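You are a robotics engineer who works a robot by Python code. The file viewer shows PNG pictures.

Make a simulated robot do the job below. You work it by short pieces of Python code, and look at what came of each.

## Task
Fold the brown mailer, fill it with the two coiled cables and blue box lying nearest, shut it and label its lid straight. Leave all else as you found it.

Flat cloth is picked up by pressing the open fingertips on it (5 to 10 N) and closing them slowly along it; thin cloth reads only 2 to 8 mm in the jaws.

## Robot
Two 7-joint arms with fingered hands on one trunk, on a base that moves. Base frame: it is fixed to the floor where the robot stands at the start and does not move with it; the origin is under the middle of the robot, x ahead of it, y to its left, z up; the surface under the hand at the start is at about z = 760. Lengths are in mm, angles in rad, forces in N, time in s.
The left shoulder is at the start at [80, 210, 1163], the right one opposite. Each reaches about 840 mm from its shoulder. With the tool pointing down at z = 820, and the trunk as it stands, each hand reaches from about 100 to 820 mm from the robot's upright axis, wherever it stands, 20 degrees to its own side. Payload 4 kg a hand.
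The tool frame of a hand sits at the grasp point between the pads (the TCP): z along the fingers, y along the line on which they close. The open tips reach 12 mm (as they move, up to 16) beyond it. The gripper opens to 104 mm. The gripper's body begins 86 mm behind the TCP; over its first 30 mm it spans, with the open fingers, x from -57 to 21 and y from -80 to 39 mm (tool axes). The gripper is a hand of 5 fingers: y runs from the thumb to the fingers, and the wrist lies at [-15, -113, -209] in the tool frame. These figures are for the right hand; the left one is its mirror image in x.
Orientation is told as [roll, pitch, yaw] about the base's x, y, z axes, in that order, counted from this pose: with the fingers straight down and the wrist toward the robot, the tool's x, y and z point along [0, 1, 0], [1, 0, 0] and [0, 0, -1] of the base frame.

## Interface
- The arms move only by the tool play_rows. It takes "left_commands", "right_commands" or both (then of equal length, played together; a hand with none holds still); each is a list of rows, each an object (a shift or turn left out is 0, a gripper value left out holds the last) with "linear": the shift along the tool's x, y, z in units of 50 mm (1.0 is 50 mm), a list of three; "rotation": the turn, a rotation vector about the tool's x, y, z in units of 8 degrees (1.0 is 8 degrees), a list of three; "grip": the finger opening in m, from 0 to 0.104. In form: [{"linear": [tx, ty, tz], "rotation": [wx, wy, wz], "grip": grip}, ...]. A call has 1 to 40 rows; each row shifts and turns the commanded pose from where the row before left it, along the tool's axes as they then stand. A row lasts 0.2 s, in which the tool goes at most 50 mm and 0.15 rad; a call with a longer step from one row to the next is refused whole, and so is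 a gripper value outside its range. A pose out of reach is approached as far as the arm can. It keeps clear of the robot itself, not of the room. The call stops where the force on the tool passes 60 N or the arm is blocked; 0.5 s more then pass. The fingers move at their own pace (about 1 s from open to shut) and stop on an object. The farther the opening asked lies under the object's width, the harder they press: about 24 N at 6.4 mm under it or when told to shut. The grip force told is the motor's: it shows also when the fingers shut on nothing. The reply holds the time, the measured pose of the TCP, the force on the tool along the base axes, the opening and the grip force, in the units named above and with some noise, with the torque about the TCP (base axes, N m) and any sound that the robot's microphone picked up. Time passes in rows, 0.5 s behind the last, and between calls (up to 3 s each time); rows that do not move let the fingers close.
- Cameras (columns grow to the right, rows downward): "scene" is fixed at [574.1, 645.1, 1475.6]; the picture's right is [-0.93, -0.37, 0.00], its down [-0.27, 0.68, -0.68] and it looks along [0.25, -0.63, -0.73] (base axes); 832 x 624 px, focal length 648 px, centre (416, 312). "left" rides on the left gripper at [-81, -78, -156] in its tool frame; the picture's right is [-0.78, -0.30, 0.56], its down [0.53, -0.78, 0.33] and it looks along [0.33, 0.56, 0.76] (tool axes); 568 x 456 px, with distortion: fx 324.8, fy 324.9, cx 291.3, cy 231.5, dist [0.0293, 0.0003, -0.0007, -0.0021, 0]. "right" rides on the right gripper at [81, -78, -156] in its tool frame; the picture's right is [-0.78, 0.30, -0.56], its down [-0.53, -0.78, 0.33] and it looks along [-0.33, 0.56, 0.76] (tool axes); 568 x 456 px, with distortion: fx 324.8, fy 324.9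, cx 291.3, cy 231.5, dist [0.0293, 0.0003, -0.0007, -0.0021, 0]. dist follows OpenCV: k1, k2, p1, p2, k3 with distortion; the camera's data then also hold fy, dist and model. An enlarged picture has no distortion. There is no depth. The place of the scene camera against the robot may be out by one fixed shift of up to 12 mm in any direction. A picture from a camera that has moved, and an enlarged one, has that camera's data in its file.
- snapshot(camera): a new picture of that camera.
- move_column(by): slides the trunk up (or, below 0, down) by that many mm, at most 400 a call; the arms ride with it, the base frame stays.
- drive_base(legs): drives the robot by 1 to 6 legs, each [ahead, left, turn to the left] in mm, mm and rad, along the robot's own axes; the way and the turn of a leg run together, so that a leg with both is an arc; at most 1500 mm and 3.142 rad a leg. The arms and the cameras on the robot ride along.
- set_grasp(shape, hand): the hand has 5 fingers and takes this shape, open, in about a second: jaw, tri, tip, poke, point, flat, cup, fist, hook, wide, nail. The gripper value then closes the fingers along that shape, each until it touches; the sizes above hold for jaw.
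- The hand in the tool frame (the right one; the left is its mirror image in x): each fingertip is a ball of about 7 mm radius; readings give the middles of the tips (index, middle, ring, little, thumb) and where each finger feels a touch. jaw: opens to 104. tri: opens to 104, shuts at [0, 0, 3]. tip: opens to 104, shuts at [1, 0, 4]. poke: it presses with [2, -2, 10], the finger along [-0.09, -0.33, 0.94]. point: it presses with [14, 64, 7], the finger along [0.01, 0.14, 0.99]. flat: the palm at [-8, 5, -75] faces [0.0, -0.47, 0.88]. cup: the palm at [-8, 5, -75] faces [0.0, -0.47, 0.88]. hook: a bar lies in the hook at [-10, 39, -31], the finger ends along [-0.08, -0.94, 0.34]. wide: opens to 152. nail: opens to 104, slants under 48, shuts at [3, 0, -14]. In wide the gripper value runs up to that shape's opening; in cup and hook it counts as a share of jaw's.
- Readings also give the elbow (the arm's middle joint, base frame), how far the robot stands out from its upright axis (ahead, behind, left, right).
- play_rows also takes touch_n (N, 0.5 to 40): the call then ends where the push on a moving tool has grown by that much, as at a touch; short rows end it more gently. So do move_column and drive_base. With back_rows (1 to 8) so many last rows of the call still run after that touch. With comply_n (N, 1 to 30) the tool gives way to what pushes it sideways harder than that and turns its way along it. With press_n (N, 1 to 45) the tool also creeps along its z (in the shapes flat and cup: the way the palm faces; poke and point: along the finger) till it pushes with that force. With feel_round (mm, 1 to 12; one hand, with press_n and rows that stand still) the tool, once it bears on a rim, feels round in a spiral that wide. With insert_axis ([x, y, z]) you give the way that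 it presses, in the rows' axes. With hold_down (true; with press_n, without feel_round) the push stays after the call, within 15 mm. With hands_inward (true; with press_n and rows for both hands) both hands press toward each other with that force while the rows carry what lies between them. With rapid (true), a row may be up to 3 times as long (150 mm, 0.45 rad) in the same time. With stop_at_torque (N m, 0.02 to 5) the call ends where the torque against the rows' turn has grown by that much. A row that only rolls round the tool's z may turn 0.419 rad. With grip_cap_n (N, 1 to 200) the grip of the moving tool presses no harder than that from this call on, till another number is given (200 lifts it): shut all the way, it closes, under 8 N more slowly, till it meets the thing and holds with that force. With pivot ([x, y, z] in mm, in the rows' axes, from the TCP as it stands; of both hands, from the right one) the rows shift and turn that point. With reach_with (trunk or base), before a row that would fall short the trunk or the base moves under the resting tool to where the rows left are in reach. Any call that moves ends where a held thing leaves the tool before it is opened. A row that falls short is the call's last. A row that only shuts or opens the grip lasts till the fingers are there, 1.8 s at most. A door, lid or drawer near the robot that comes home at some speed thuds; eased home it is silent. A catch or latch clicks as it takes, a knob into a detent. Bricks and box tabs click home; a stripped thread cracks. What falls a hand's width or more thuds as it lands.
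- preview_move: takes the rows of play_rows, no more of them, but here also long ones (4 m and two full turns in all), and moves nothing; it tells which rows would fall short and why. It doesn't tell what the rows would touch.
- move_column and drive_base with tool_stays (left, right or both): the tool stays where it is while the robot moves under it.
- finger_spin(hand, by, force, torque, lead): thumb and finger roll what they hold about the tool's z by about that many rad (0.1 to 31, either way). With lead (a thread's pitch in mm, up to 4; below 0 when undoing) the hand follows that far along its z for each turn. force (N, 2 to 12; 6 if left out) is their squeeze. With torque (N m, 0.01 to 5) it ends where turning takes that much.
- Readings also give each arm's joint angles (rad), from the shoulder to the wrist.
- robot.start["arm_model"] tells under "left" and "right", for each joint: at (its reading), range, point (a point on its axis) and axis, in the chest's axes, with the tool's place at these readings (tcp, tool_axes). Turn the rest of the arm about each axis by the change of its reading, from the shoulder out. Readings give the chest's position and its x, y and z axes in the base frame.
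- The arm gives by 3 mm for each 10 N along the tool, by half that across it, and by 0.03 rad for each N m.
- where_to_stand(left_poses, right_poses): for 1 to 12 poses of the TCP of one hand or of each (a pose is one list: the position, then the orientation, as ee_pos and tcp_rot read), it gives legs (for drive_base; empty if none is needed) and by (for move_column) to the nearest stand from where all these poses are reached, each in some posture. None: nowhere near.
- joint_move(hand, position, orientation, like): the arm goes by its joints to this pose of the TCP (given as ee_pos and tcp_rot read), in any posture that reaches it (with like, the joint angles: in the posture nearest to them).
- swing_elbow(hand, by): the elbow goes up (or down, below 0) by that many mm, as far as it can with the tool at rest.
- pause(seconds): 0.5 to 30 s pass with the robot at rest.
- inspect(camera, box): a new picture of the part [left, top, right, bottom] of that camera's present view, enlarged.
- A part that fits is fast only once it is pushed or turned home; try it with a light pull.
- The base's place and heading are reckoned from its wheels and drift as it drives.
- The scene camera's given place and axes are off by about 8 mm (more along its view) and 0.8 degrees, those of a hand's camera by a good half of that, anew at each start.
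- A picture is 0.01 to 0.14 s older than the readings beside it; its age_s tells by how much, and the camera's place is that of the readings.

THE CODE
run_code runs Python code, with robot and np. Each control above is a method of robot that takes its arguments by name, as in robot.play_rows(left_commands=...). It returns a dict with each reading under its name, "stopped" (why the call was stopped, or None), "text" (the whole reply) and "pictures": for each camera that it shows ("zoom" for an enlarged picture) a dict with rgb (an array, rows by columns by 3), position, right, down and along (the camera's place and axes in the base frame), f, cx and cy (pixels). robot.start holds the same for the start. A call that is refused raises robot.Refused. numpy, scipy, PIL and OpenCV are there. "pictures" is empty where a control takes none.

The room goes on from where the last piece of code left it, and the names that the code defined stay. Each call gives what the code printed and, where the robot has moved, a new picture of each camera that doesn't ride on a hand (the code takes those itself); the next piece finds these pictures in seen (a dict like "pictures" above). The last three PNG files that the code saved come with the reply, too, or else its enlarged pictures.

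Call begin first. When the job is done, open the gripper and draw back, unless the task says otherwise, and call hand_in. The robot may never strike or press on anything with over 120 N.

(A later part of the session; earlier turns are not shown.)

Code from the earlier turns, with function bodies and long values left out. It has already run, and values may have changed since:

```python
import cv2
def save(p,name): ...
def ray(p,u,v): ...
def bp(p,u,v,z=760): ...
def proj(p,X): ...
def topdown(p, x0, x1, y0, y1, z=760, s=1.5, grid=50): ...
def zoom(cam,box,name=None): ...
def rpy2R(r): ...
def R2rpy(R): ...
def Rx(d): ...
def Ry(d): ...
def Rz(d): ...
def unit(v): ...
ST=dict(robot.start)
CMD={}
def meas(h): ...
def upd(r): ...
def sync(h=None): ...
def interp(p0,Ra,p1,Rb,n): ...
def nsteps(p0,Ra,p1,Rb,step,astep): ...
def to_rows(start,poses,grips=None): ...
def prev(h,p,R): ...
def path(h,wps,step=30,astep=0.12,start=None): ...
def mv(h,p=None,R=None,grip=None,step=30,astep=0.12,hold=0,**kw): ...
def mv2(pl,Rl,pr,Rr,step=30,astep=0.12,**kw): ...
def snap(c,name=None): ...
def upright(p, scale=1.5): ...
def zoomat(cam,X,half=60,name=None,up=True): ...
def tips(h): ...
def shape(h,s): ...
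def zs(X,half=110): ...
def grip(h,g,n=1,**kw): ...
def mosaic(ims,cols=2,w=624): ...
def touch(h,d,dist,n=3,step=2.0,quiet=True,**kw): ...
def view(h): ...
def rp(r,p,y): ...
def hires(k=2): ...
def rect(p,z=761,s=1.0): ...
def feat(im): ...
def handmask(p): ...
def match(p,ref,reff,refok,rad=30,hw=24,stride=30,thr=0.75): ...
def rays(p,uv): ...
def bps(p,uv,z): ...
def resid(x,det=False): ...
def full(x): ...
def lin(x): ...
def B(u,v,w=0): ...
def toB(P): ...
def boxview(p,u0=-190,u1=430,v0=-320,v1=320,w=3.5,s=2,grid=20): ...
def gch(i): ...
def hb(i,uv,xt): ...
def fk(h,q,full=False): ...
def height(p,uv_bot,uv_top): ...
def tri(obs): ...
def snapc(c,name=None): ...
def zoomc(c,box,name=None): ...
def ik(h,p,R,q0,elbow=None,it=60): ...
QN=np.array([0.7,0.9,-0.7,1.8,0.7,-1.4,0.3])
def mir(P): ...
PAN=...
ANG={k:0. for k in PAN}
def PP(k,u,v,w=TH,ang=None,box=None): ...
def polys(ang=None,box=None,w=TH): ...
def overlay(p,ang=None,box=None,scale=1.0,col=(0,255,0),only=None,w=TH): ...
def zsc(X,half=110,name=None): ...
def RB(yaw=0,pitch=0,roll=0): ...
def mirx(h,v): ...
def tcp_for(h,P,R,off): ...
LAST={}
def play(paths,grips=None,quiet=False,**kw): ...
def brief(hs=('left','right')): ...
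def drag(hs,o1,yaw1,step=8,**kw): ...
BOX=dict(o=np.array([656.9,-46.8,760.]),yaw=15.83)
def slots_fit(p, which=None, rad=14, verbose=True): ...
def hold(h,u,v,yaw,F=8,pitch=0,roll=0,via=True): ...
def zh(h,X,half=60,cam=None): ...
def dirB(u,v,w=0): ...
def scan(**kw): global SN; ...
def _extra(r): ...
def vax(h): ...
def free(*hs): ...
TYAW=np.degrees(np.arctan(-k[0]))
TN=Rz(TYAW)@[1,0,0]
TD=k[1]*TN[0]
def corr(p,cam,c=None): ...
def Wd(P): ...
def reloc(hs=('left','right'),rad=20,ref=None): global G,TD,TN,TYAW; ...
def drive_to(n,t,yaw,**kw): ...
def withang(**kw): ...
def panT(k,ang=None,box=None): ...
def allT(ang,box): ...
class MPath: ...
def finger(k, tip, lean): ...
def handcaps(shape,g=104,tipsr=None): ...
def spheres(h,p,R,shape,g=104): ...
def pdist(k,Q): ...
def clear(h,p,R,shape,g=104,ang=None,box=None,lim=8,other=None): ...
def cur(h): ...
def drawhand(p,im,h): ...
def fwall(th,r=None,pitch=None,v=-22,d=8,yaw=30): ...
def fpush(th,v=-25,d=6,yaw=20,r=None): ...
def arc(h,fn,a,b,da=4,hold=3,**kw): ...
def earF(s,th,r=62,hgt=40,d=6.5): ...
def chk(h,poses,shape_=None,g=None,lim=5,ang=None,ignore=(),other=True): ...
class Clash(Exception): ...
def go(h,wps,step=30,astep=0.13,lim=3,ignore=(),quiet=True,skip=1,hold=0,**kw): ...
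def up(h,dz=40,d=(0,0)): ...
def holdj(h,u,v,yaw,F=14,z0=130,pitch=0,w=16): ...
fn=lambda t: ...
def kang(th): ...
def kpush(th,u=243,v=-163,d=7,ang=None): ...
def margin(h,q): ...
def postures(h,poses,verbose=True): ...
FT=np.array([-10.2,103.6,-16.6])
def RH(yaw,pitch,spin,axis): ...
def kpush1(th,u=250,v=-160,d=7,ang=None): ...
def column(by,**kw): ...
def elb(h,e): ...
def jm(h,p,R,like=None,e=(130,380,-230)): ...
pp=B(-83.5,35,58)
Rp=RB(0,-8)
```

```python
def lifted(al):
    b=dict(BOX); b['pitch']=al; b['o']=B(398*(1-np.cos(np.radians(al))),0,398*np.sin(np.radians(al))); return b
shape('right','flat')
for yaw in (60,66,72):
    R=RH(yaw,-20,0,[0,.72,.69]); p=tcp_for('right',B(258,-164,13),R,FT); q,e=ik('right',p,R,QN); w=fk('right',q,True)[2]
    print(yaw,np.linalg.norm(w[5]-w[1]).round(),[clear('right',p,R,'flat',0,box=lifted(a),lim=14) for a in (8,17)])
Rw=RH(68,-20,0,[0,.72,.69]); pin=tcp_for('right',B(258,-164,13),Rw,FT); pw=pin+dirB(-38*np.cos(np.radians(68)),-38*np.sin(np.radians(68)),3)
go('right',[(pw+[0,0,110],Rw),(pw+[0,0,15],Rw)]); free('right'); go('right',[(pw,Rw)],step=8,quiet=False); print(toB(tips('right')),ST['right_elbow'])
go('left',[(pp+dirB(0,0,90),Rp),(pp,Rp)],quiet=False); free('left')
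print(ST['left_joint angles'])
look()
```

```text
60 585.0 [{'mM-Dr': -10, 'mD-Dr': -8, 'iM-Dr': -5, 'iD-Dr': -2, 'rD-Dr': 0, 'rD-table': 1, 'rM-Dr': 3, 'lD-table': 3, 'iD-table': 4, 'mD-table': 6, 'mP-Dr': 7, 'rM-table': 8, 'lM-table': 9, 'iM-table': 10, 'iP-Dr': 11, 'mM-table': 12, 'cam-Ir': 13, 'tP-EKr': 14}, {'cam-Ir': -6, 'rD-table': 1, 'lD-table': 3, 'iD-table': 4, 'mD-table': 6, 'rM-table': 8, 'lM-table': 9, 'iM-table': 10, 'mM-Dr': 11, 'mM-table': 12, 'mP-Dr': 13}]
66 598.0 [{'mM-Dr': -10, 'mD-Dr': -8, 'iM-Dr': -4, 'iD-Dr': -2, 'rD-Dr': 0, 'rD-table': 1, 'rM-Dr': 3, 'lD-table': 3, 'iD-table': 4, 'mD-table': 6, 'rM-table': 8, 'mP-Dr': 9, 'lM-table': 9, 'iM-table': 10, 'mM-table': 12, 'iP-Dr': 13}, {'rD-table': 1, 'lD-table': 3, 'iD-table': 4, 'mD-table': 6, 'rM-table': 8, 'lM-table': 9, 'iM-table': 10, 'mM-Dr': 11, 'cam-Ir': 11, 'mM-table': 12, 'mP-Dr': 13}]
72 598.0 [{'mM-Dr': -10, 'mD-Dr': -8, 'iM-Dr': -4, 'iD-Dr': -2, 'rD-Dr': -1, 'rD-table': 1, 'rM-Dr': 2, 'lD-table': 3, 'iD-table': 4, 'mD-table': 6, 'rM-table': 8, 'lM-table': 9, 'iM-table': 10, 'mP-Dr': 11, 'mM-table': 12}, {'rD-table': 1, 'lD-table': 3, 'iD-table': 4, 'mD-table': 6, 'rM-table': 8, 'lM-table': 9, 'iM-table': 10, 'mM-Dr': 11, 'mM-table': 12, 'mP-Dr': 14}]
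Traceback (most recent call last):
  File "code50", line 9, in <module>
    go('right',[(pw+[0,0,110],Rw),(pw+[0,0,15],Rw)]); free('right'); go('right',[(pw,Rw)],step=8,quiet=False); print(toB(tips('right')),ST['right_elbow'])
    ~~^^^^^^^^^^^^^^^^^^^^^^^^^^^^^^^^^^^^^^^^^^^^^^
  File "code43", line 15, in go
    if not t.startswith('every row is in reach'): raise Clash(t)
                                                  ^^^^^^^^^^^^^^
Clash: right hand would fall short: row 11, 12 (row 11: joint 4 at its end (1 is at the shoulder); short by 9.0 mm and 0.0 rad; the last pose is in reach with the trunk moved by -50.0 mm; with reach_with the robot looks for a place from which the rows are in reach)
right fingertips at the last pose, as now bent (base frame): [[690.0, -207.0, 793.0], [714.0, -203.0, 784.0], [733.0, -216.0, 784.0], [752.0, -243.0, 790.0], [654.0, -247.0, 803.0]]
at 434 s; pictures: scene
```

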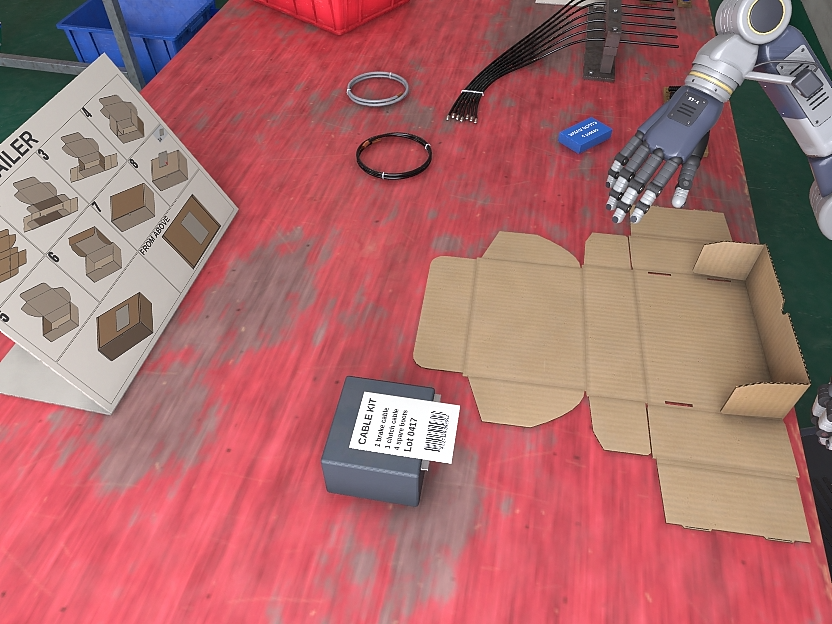

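```python
go('right',[(CMD['right'][0]+[0,0,40],None)]); go('left',[(CMD['left'][0]+[0,0,50],None)])
column(-70)
Rw=RH(67,-20,0,[0,.72,.69]); pin=tcp_for('right',B(256,-164,15),Rw,FT); pw=pin+dirB(-38*np.cos(np.radians(67)),-38*np.sin(np.radians(67)),3)
go('right',[(pw+[0,0,100],Rw),(pw+[0,0,15],Rw)]); free('right'); go('right',[(pw,Rw)],step=8,quiet=False); print(toB(tips('right')),ST['right_elbow'])
go('left',[(pp+dirB(0,0,90),Rp),(pp,Rp)],quiet=False); free('left')
print(ST['left_joint angles']); print(prev('left',pp+dirB(21,0,140),RB(0,-14))); print(prev('right',pin,Rw))
look()
```

```text
None [-27.4, -178.0, 1096.4]
R box [ 196.3 -278.6  -34.5] Fbox [-0.1 -0.6  0.5] g 0.0 0.1 err [ 0.1  0.9 -1.5] touch - elb z 919.6
[[ 217.77 -198.15   20.33]
 [ 242.33 -196.72   19.5 ]
 [ 258.98 -213.92   20.81]
 [ 270.13 -245.57   25.15]
 [ 173.97 -229.52   29.03]] [390.1, -370.0, 919.6]
L box [-84.8  35.1  56.9] Fbox [ 0.1  0.7 -0.1] g 40.3 0.1 err [-1.3 -0.2 -1.1] touch - elb z 908.1
[0.073, 0.902, -1.468, 1.951, 0.182, -1.688, 1.251]
every row is in reach
left fingertips at the last pose, as now bent (base frame): [[385.0, -45.0, 960.0], [381.0, -28.0, 960.0], [377.0, -12.0, 964.0], [373.0, 2.0, 976.0], [332.0, -52.0, 948.0]]
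every row is in reach
right fingertips at the last pose, as now bent (base frame): [[692.0, -167.0, 778.0], [717.0, -160.0, 777.0], [737.0, -173.0, 779.0], [755.0, -200.0, 783.0], [658.0, -208.0, 786.0]]
at 445 s; pictures: scene, a.png, b.png
```

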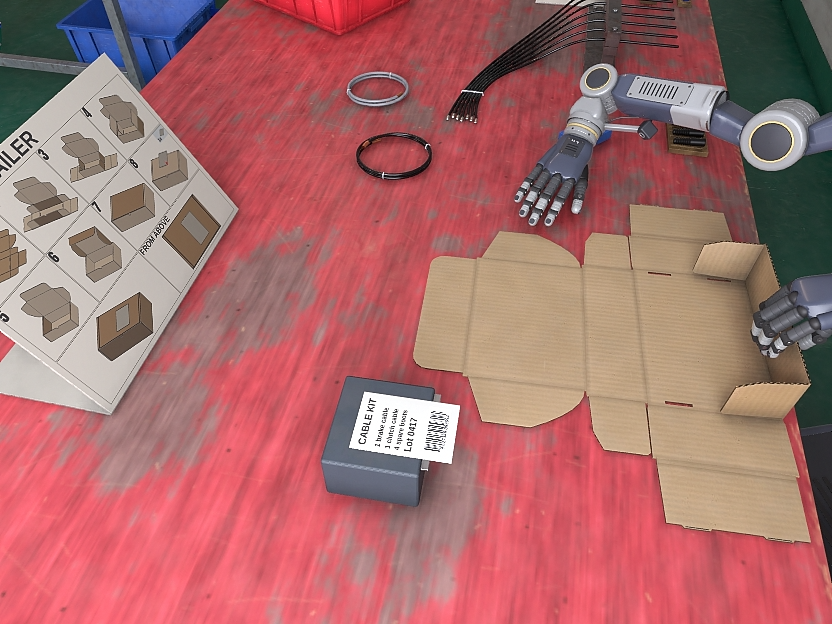

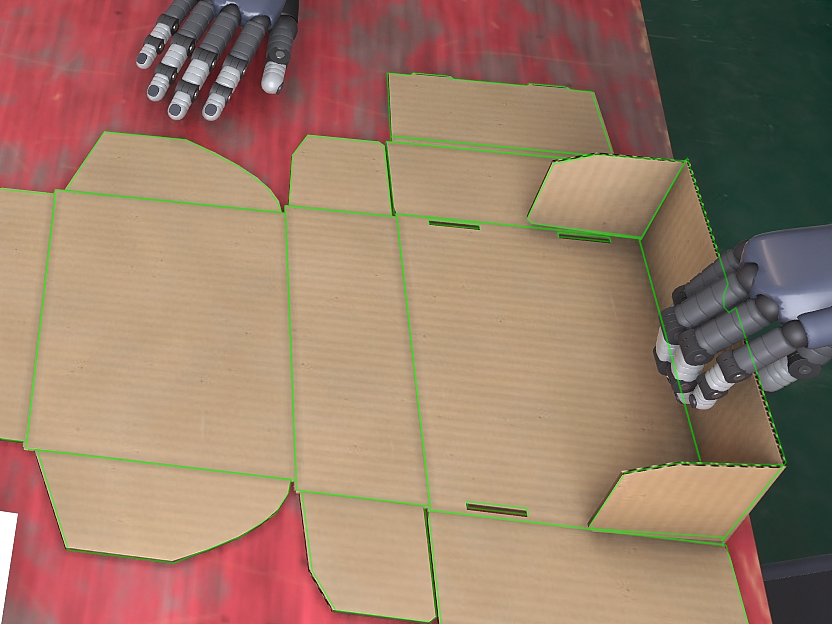

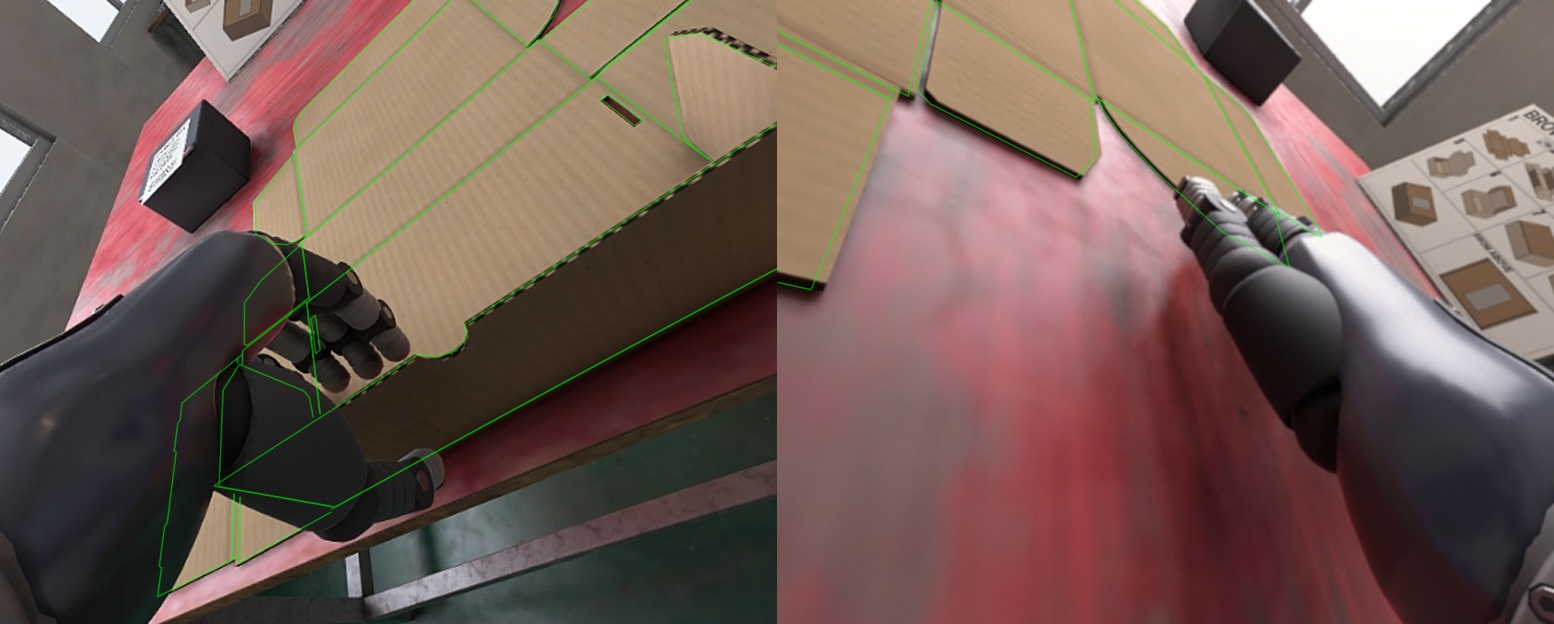

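```python
grip('left',0,grip_cap_n=20); print(LAST.get('left_touch'))
BOX0=dict(BOX); ANG0=dict(ANG)
def liftpose(hh): return pp+dirB(482-np.sqrt(482**2-hh**2),0,hh),RB(0,-8-2*hh/140)
play({'left':[liftpose(hh) for hh in np.linspace(0,140,21)[1:]]+[liftpose(140)]*3})
BOX.update(lifted(16.5)); ANG['F']=72
look('x y z yaw pitch roll F K lid',rads=(24,14,8,5,3))
print('dust edge w',[round(PP('Dr',u,-186,0)[2]-760) for u in (234,256,295)])
```

```text
L box [-83.5  34.9  57.6] Fbox [-0.1 -0.   0.2] g 0.5 19.7 err [ 0.  -0.1 -0.4] touch imrlt elb z 908.7
[[-6.7, -1.0, 2.0], [10.4, -1.2, 2.7], [28.0, -1.0, 0.0], [42.2, -0.2, -12.2], [0.9, -3.7, 3.0]]
L box [-62.2  36.6 197.8] Fbox [ 0.1  0.  -0.8] g 0.1 20.0 err [ 0.2  1.6 -0.2] touch imrlt elb z 979.1
fit {'x': 441.8, 'y': -53.5, 'z': 873.2, 'yaw': 21.9, 'pitch': 17.8, 'roll': 0.0, 'F': 75.6, 'K': 1.1, 'lid': 0.4} n 453 med 0.48
dust edge w [45, 39, 28]
at 452 s; pictures: scene, a.png, b.png
```

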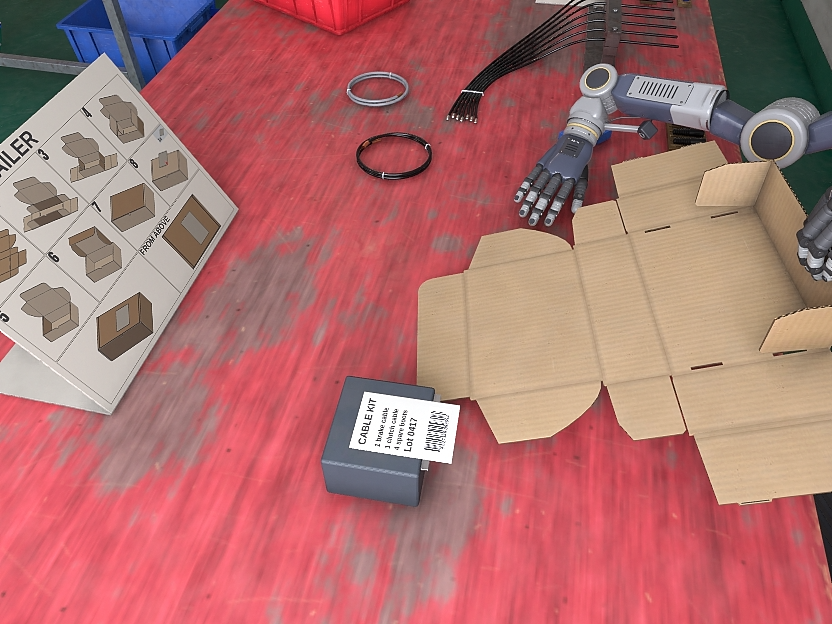

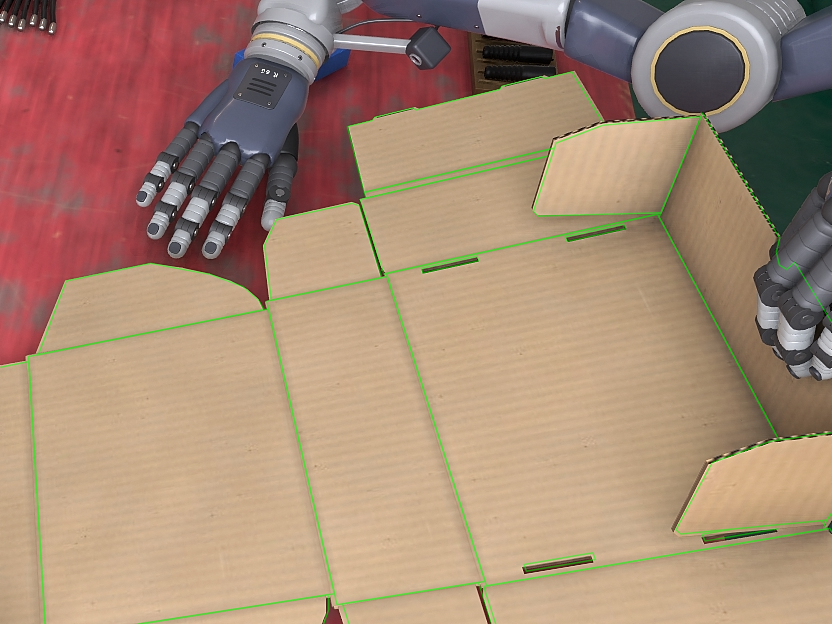

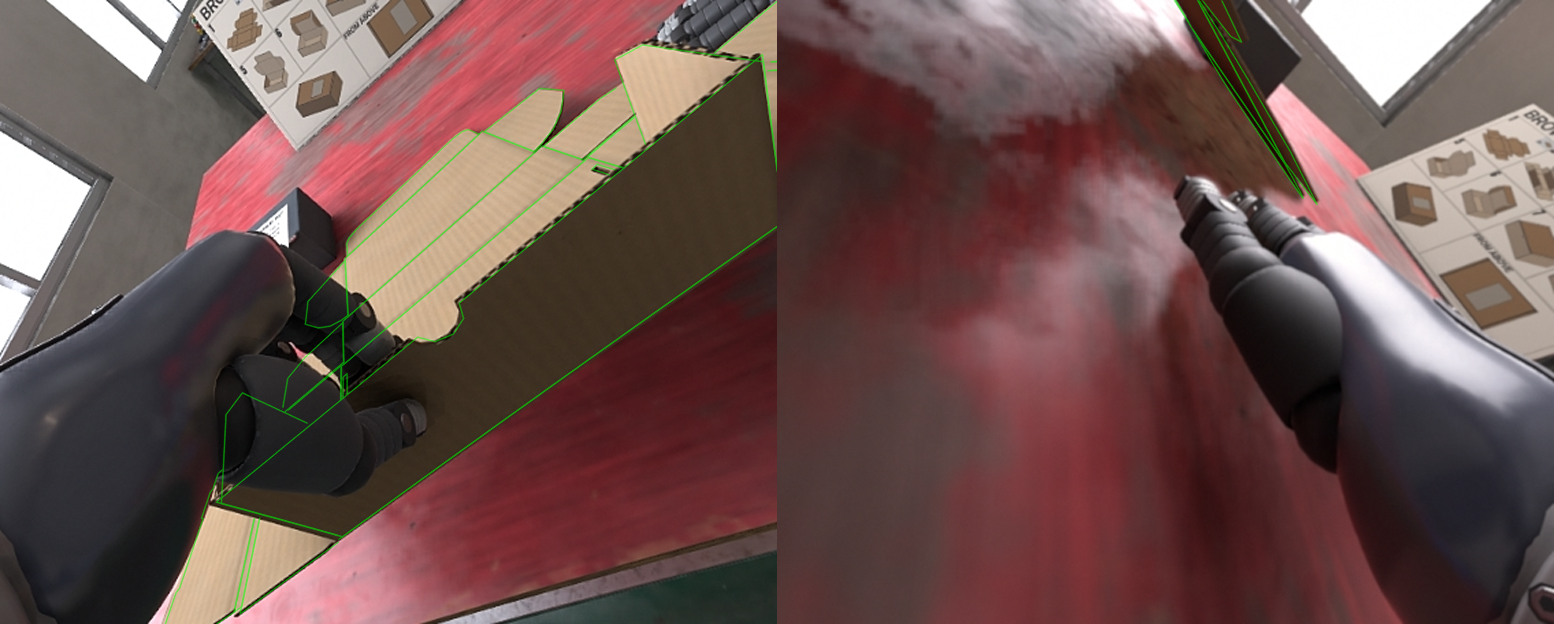

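```python
p,R=CMD['left']; 
def turn_about(h,c,deg): p,R=CMD[h]; return (c+Rz(deg)@(p-c),Rz(deg)@R)
q=turn_about('left',p,-9); mv('left',*q,astep=0.02,hold=2)
BOX['o']=p+Rz(-9)@(BOX['o']-p); BOX['yaw']-=9
look('x y z yaw pitch roll F K lid',rads=(24,14,8,5,3))
tgt=PP('Dr',256,-162,0); tgt[2]=775
pin=tcp_for('right',tgt,Rw,FT); print(pin-CMD['right'][0], chk('right',path('right',[(pin,Rw)],8),lim=12,ignore=('table',)))
```

```text
L box [-74.4  38.7  85.1] Fbox [ 0.   0.2 -0.9] g 0.1 20.1 err [0.1 1.9 0.3] touch imrt elb z 975.9
fit {'x': 442.0, 'y': -53.2, 'z': 874.7, 'yaw': 21.4, 'pitch': 17.7, 'roll': 0.7, 'F': 77.1, 'K': 1.5, 'lid': -0.2} n 437 med 0.56
[18.9  85.17 -3.01] {'cam-Ir': (-12, 10), 'mM-Dr': (5, 10), 'mP-Dr': (7, 10), 'stalk-Ir': (8, 10), 'mD-Dr': (10, 10)}
at 454 s; pictures: scene, a.png, b.png
```

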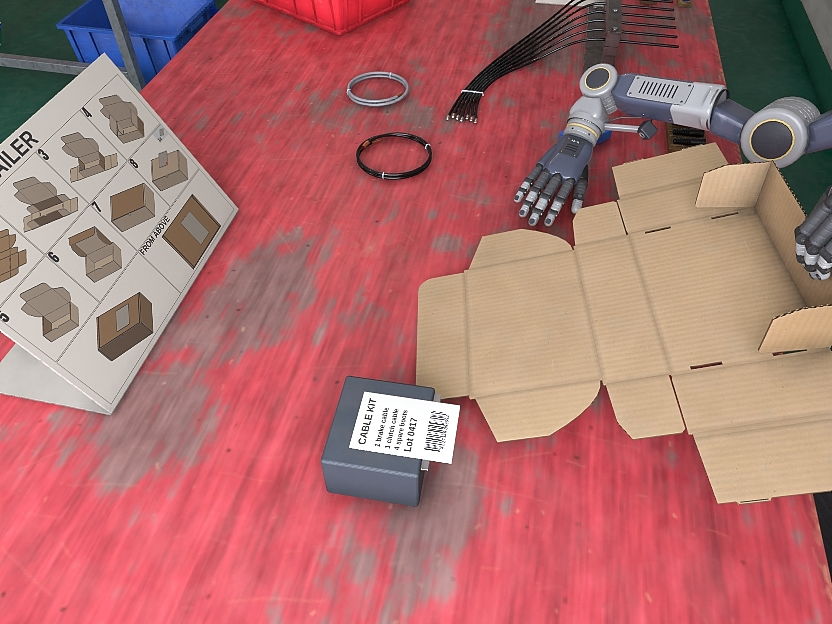

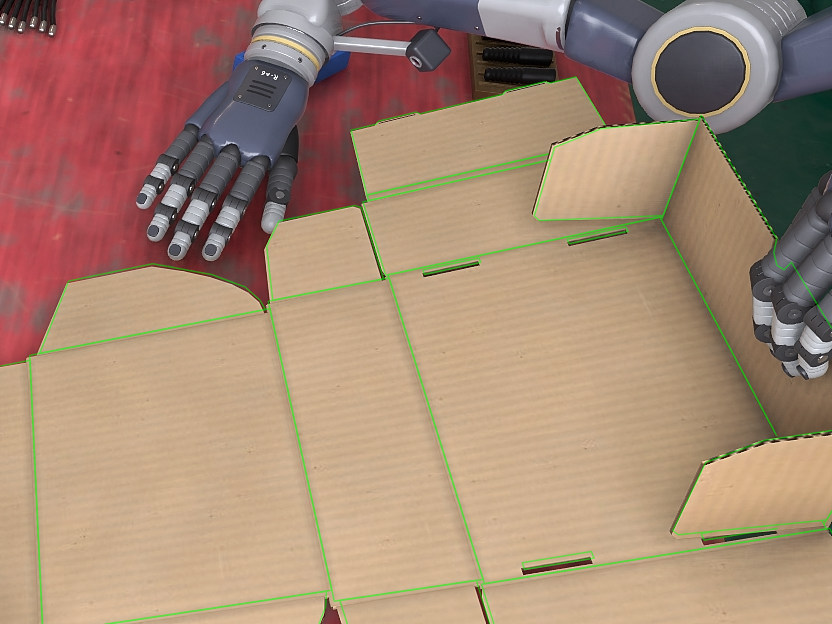

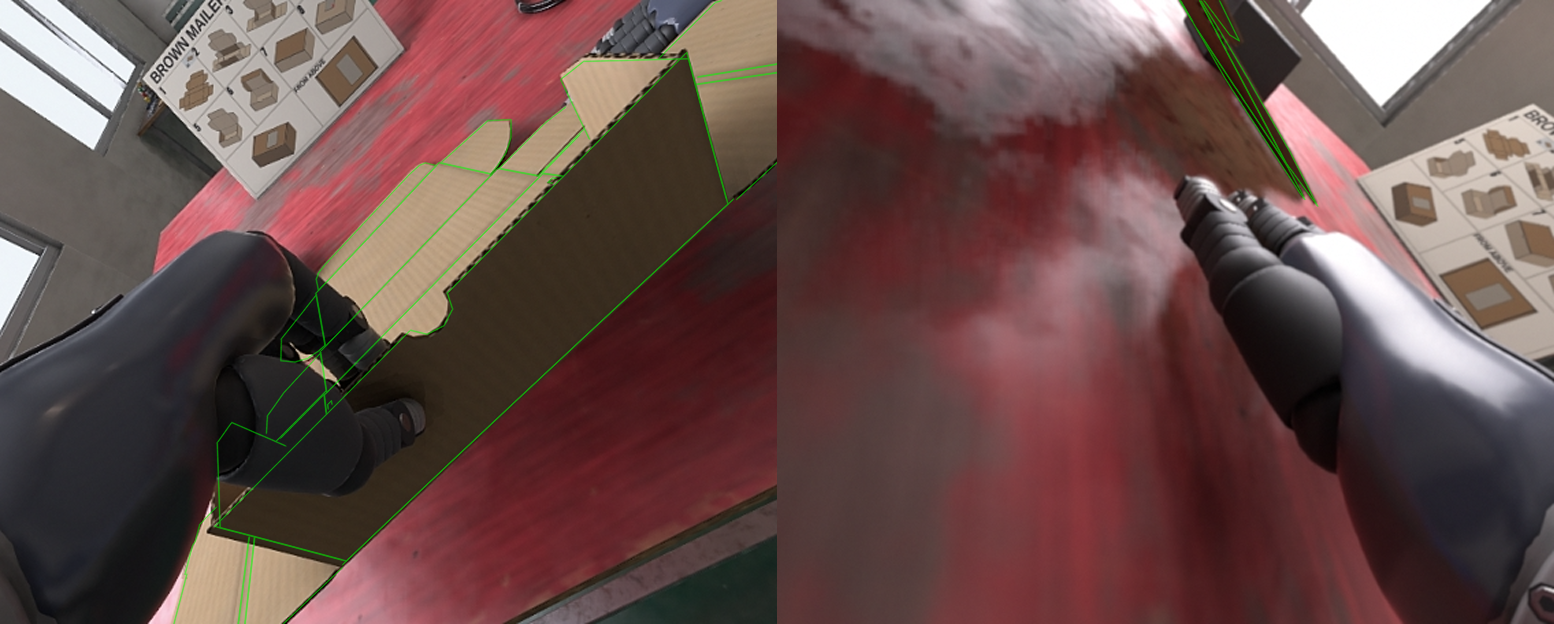

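```python
p,R=CMD['left']; d=dirB(-35,12,0)
mv('left',p+d,Rz(4)@R,step=5,hold=2); BOX['o']=BOX['o']+d
look('x y z yaw pitch roll F K lid',rads=(24,14,8,5,3))
for yaw in (66,70,74):
    Rw=RH(yaw,-20,0,[0,.72,.69]); tgt=PP('Dr',256,-162,0); tgt[2]=775
    pin=tcp_for('right',tgt,Rw,FT); print(yaw,pin-CMD['right'][0], chk('right',path('right',[(pin,Rw)],8),lim=12,ignore=('table',)),prev('right',pin,Rw)[:100])
```

```text
L box [-111.1   50.4   83.6] Fbox [-0.5 -0.  -1.1] g 0.1 20.5 err [-1.1  2.1  0.3] touch imrt elb z 995.7
fit {'x': 405.2, 'y': -50.2, 'z': 873.6, 'yaw': 24.6, 'pitch': 17.6, 'roll': 2.1, 'F': 75.1, 'K': 1.6, 'lid': 0.5} n 436 med 0.5
66 [ -0.47 101.32  -3.01] {'mM-Dr': (1, 12), 'mD-Dr': (6, 11), 'mP-Dr': (6, 12), 'rM-Dr': (8, 12), 'rD-Dr': (9, 12), 'cam-Ir': (9, 12), 'iM-Dr': (11, 12)} every row is in reach
right fingertips at the last pose, as now bent (base frame): [[672.0, -105.0, 
70 [  5.95 100.9   -3.01] {'mM-Dr': (1, 12), 'mD-Dr': (6, 11), 'mP-Dr': (7, 12), 'rM-Dr': (7, 12), 'rD-Dr': (8, 12), 'iM-Dr': (11, 12)} right hand would fall short: row 1 (row 1: joint 4 at its end (1 is at the shoulder); short by 29.0 
74 [ 12.39 100.93  -3.01] {'mM-Dr': (1, 12), 'mD-Dr': (5, 12), 'rM-Dr': (6, 12), 'rD-Dr': (7, 12), 'mP-Dr': (8, 12), 'iM-Dr': (11, 12)} right hand would fall short: row 1 (row 1: joint 4 at its end (1 is at the shoulder); short by 56.0
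at 456 s; pictures: scene, a.png, b.png
```

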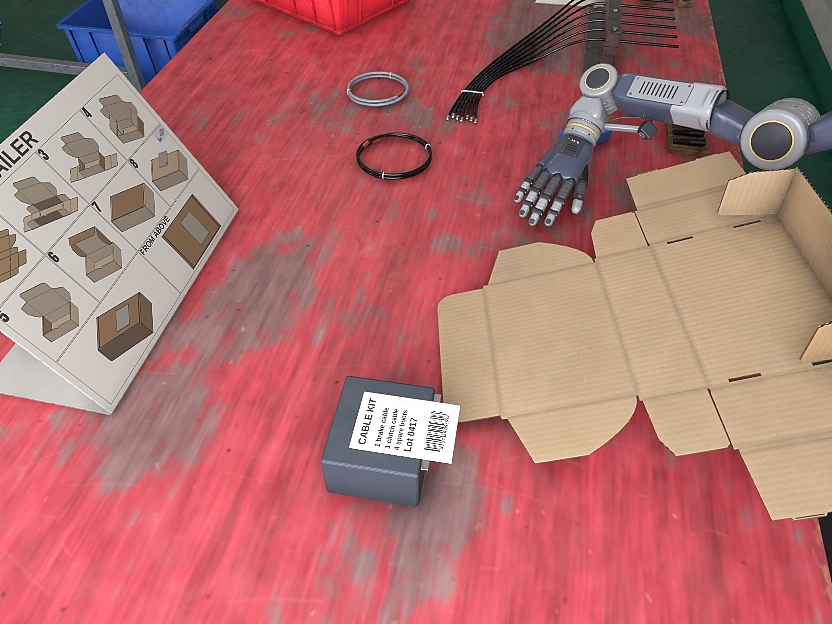

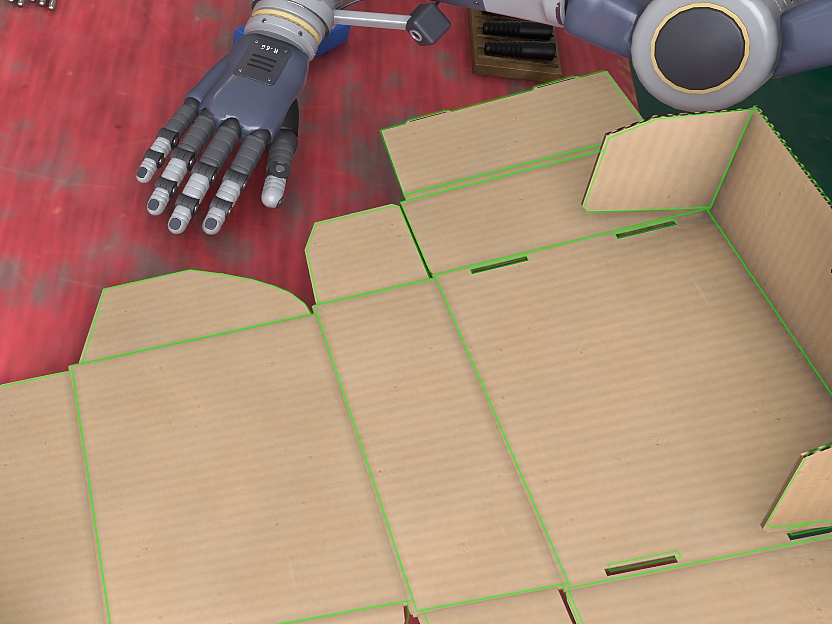

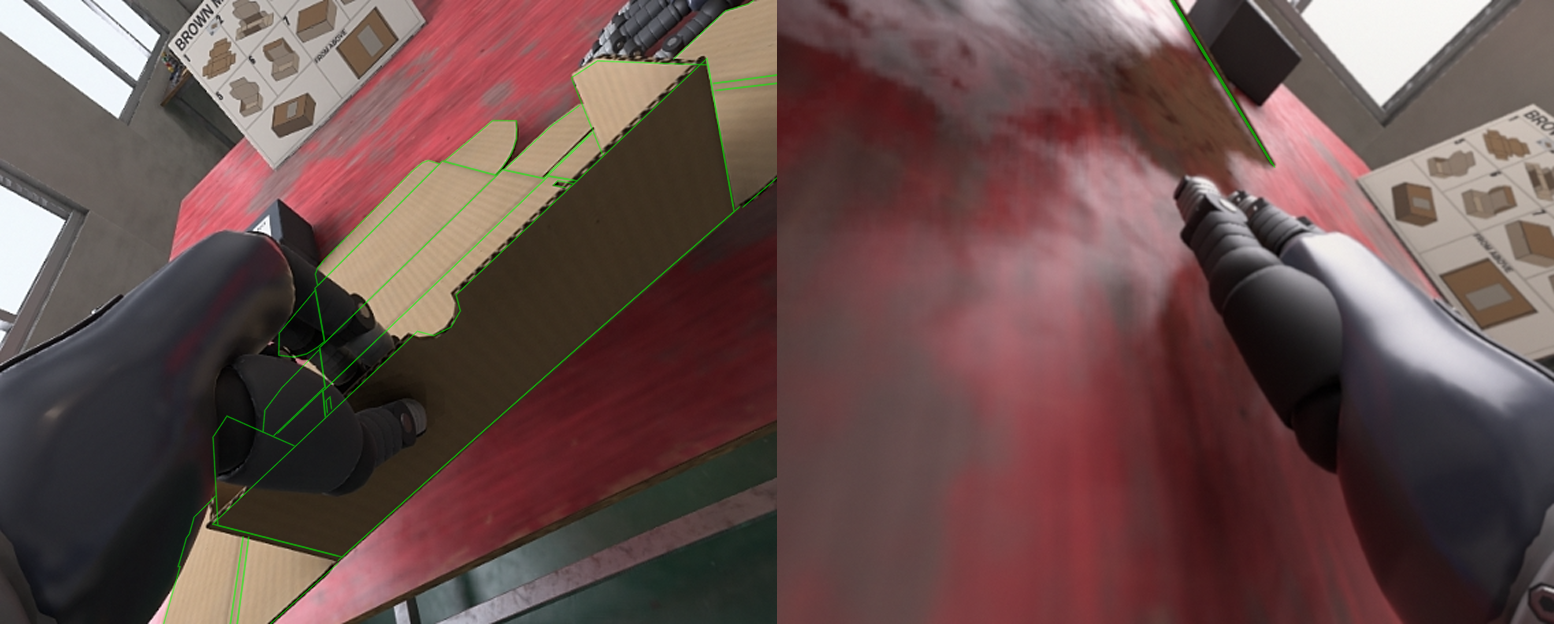

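```python
p,R=CMD['left']; print(prev('left',p,Rz(-20)@R)[:150])
mv('left',p+dirB(0,15,-10),Rz(-20)@R,astep=0.025,step=3,hold=2)
x0=(BOX['o'].copy(),BOX['yaw']); 
look(save_=False); 
def search(pics,cands):
    # coarse: card colour under the model's panels
    Cs=[cardness(p['rgb']) for p in pics]; best=[]
    for ang,box in cands:
        s=0
        for p,C in zip(pics,Cs):
            M=np.zeros(C.shape,np.uint8)
            for k,P in polys(ang,box).items():
                if k in PAN and ((P-p['position'])@p['along']).min()>20: cv2.fillPoly(M,[proj(p,P).round().astype(np.int32)],1)
            s+=((C-0.3)*M).sum()/M.size
        best.append(s)
    i=int(np.argmax(best)); ANG.update(cands[i][0]); BOX.update(cands[i][1]); return i
pv=CMD['left'][0]; c=[]
for dy in np.arange(-22,4,1.5):
    b=dict(BOX); b['o']=pv+Rz(dy)@(x0[0]-p); b['yaw']=x0[1]+dy; b['pitch']=16.3; c.append((dict(ANG),b))
search(PS[:1],c); fit(PS,'x y z yaw pitch roll F K lid'); show()
```

```text
every row is in reach
left fingertips at the last pose, as now bent (base frame): [[327.0, -55.0, 955.0], [327.0, -36.0, 955.0], [326.0, -20.0, 957.0]
L box [-75.4  53.2  74.2] Fbox [ 0.3 -0.1 -0.8] g 0.1 20.0 err [-0.5  1.9 -0.2] touch imrt elb z 983.1
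fit {'x': 398.3, 'y': -54.9, 'z': 864.5, 'yaw': 8.4, 'pitch': 14.3, 'roll': 5.4, 'F': 75.4, 'K': -1.7, 'lid': 3.1} n 478 med 0.49
at 459 s; pictures: scene, a.png, b.png
```

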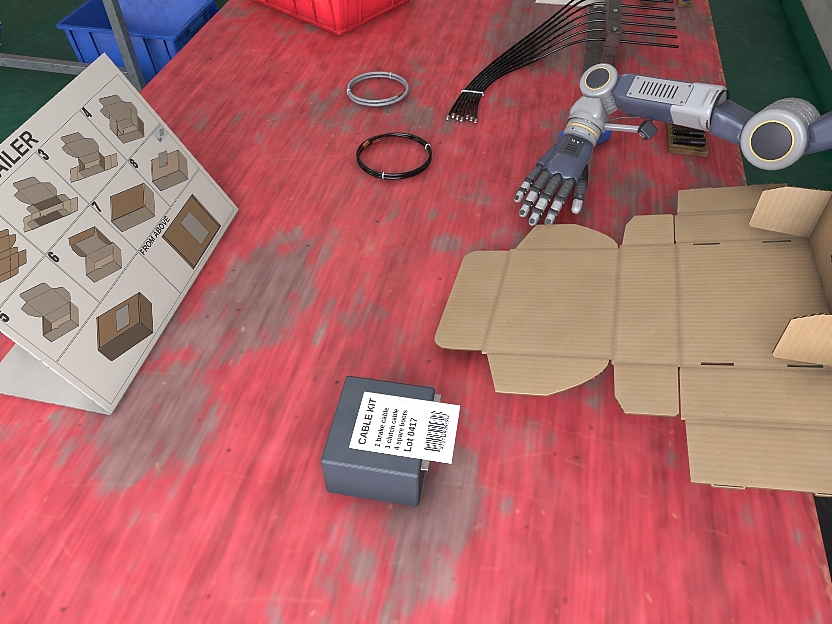

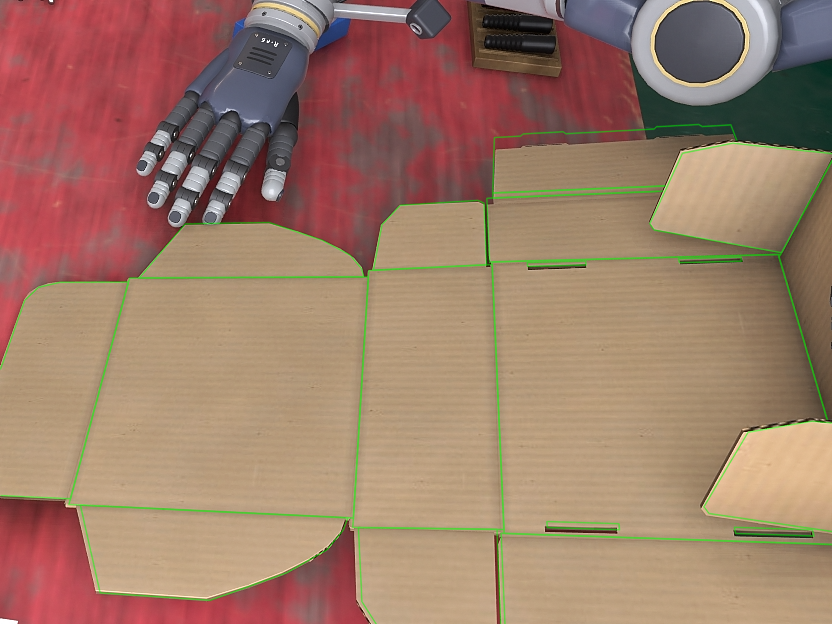

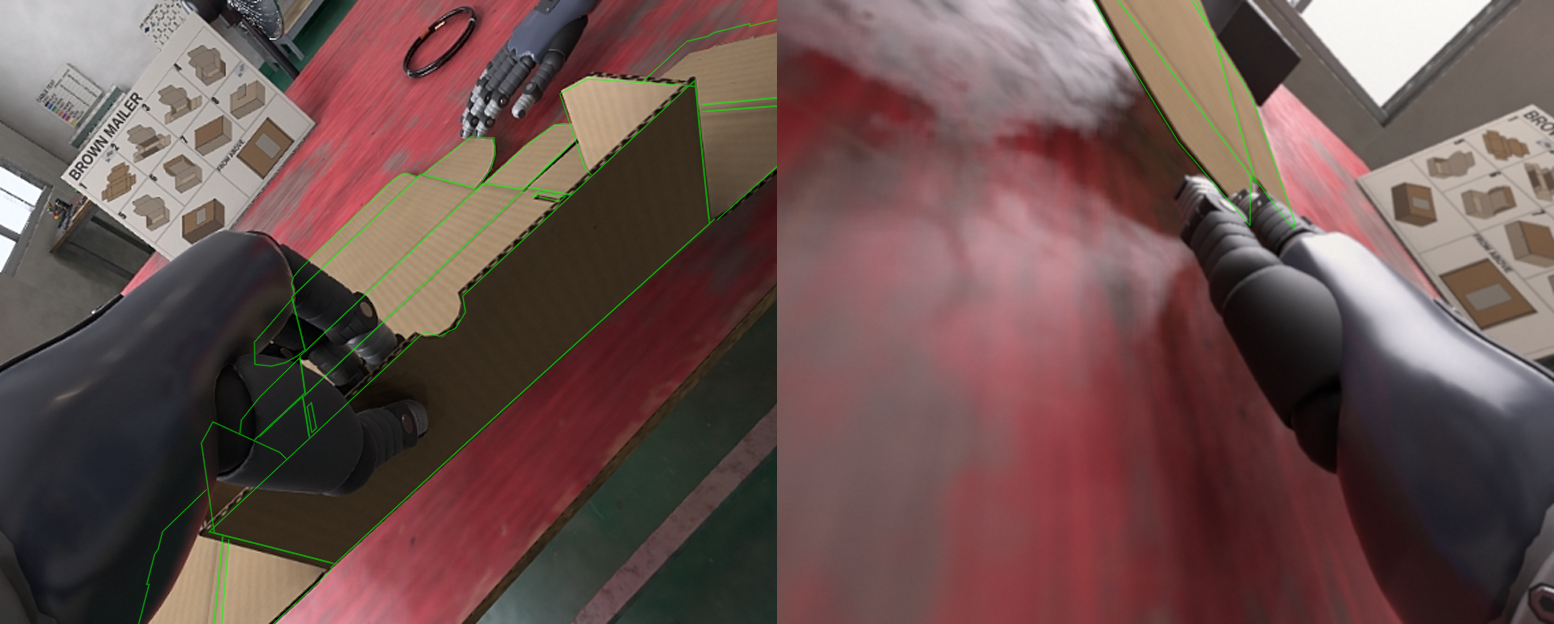

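```python
p,R=CMD['left']; print('dust edge w',[round(PP('Dr',u,-186,0)[2]-760) for u in (234,256,295)])
Q=Rz(BOX['yaw'])@Rx(-7)@Rz(-BOX['yaw'])
mv('left',p+dirB(6,0,18),Q@R,astep=0.02,step=3,hold=2)
BOX['roll']-=4; BOX['o']=BOX['o']+dirB(6,0,18); BOX['pitch']+=2.5
look('x y z yaw pitch roll F K lid Sr Sl Pr Pl',rads=(20,14,8,5,3))
print('dust edge w',[round(PP('Dr',u,-186,0)[2]-760) for u in (234,256,295)])
for yaw in (66,70,74):
    Rw=RH(yaw,-20,0,[0,.72,.69]); tgt=PP('Dr',256,-162,0); tgt[2]=775
    pin=tcp_for('right',tgt,Rw,FT); print(yaw,pin-CMD['right'][0], chk('right',path('right',[(pin,Rw)],8),lim=12,ignore=('table',)),prev('right',pin,Rw)[:100])
```

```text
dust edge w [29, 24, 15]
L box [-72.5  33.7 101.3] Fbox [ 0.2  0.5 -1.1] g 0.1 20.1 err [ 0.7  2.1 -0.2] touch imrt elb z 970.5
fit {'x': 402.2, 'y': -54.0, 'z': 879.6, 'yaw': 8.3, 'pitch': 17.3, 'roll': 5.4, 'F': 74.2, 'K': -3.5, 'lid': 6.6, 'Sr': -0.3, 'Sl': 0.1, 'Pr': 30.9, 'Pl': 0.0} n 483 med 0.53
dust edge w [32, 27, 17]
66 [-57.46  24.78  -3.01] {'mD-Dr': (-8, 0), 'mM-Dr': (-8, 4), 'iM-Dr': (0, 4), 'iD-Dr': (1, 0), 'rD-Dr': (1, 4), 'rM-Dr': (2, 7), 'mP-Dr': (5, 7), 'iP-Dr': (11, 6)} every row is in reach
right fingertips at the last pose, as now bent (base frame): [[639.0, -181.0, 
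70 [-51.42  22.57  -3.01] {'mD-Dr': (-8, 0), 'mM-Dr': (-7, 4), 'iM-Dr': (0, 4), 'iD-Dr': (1, 0), 'rD-Dr': (1, 4), 'rM-Dr': (2, 7), 'mP-Dr': (6, 7)} every row is in reach
right fingertips at the last pose, as now bent (base frame): [[639.0, -183.0, 
74 [-45.23  20.79  -3.01] {'mD-Dr': (-8, 0), 'mM-Dr': (-8, 4), 'rD-Dr': (0, 3), 'iD-Dr': (1, 0), 'iM-Dr': (1, 3), 'rM-Dr': (1, 6), 'mP-Dr': (7, 6)} every row is in reach
right fingertips at the last pose, as now bent (base frame): [[639.0, -184.0,
at 462 s; pictures: scene, a.png, b.png
```

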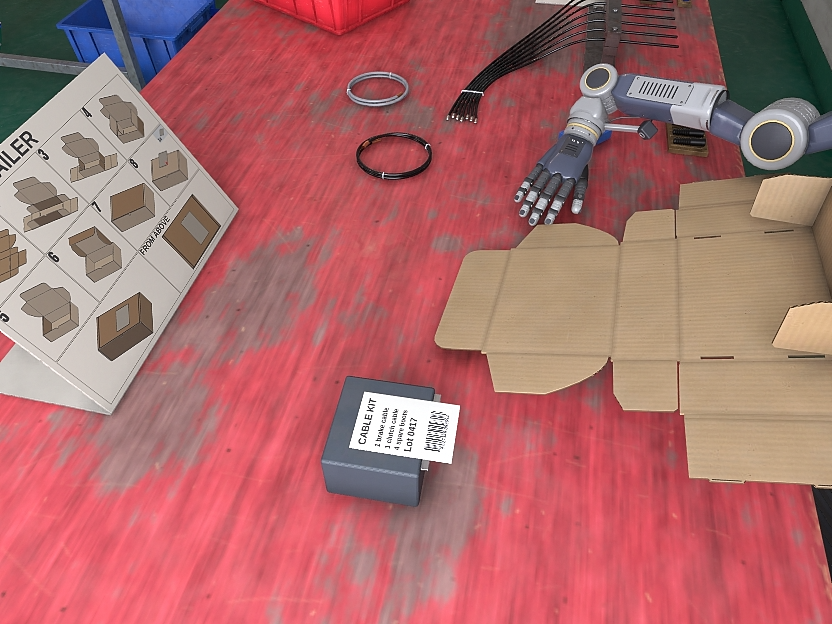

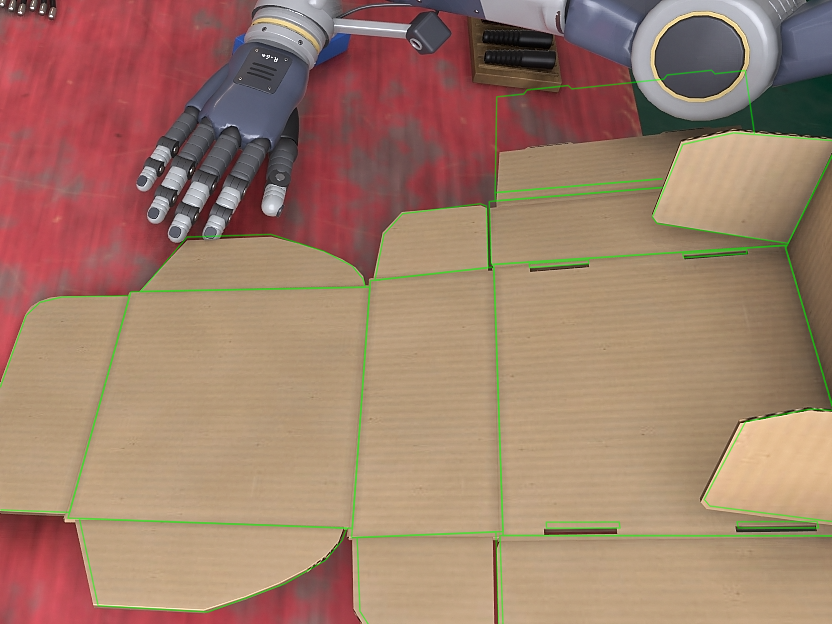

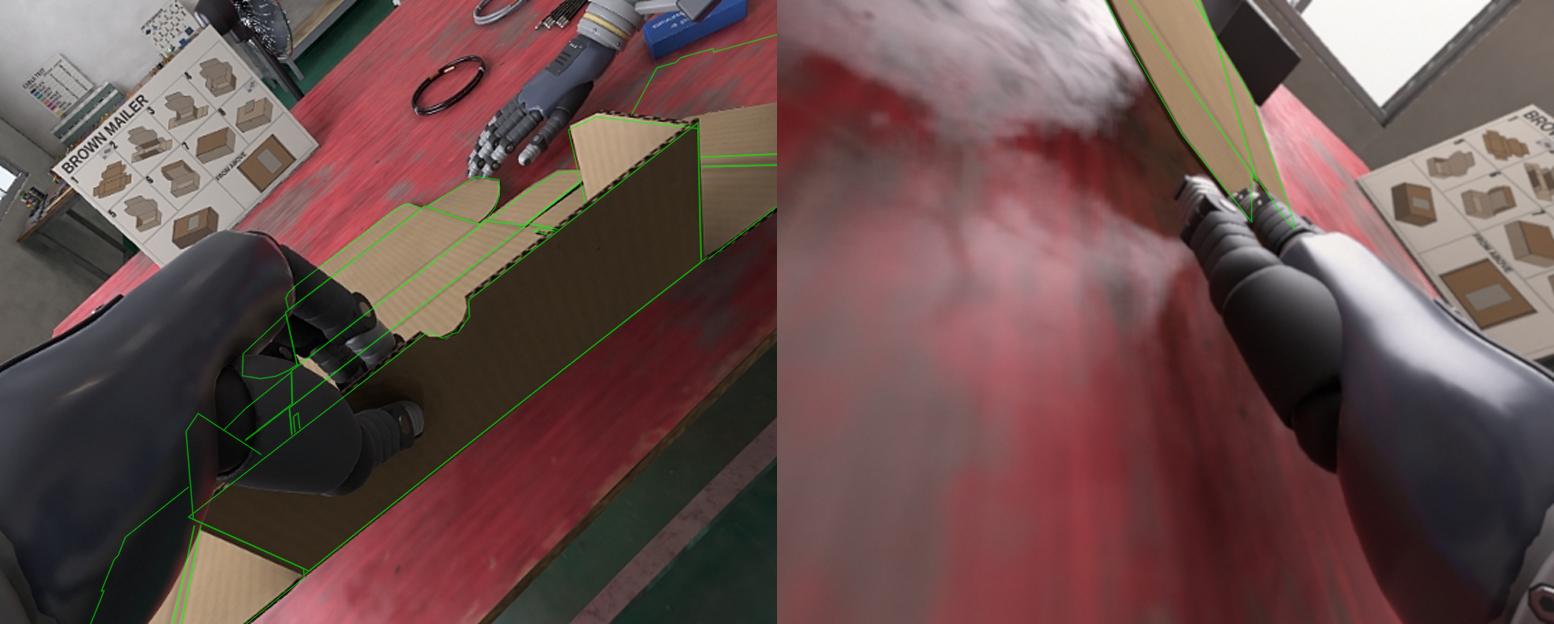

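```python
ANG['Pr']=-12; ANG['Ir']=-8
def armclear(h,q=None,ang=None,box=None,lim=25):
    pt=fk(h,ST[h+'_joint angles'] if q is None else q,True)[2]; out={}
    for n,a,b,r in [('fore',pt[3],pt[5],52),('elbow',pt[3],pt[3],72),('upper',pt[1],pt[3],55)]:
        P=np.linspace(a,b,10)
        for k,T in allT(ang or ANG,box or BOX).items():
            d=(pdist(k,(P-T[:3,3])@T[:3,:3])-r).min()
            if d<lim: out[n+'-'+k]=int(d)
        nn=P@TN-TD; d=(np.where(nn>0,P[:,2]-760,np.hypot(nn,np.maximum(P[:,2]-760,0)))-r).min()
        if d<lim+25: out[n+'-table']=int(d)
    return out
def swing(h,by):
    r=upd(robot.swing_elbow(hand=h,by=by)); print(r['stopped'],ST[h+'_elbow'],ST[h+'_joint angles']); return r
print(armclear('right'),ST['right_elbow'])
mv('right',CMD['right'][0]+[-5,-18,0],step=6)
swing('right',90)
print(armclear('right'))
ANG['Pr']=0;ANG['Ir']=0; BOX['roll']=2
look('x y z yaw pitch roll F K lid Sr Sl Pr Pl',rads=(20,14,8,5,3))
print('dust edge w',[round(PP('Dr',u,-186,0)[2]-760) for u in (234,256,295)])
```

```text
{'elbow-Ir': 9} [388.4, -368.6, 923.5]
R box [ 240.4 -292.1 -153.6] Fbox [ 0.3 -0.7  0.9] g 0.0 0.1 err [ 1.7 -1.  -1. ] touch i elb z 924.9
None [434.5, -336.2, 1012.3] [0.714, 1.262, 1.96, 0.346, -0.92, -1.611, -2.108]
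{}
fit {'x': 400.3, 'y': -58.8, 'z': 878.8, 'yaw': 5.5, 'pitch': 18.0, 'roll': 4.4, 'F': 73.7, 'K': -1.8, 'lid': 5.0, 'Sr': -3.0, 'Sl': -11.1, 'Pr': 0.7, 'Pl': -12.1} n 508 med 0.57
dust edge w [34, 29, 19]
at 466 s; pictures: scene, a.png, b.png
```

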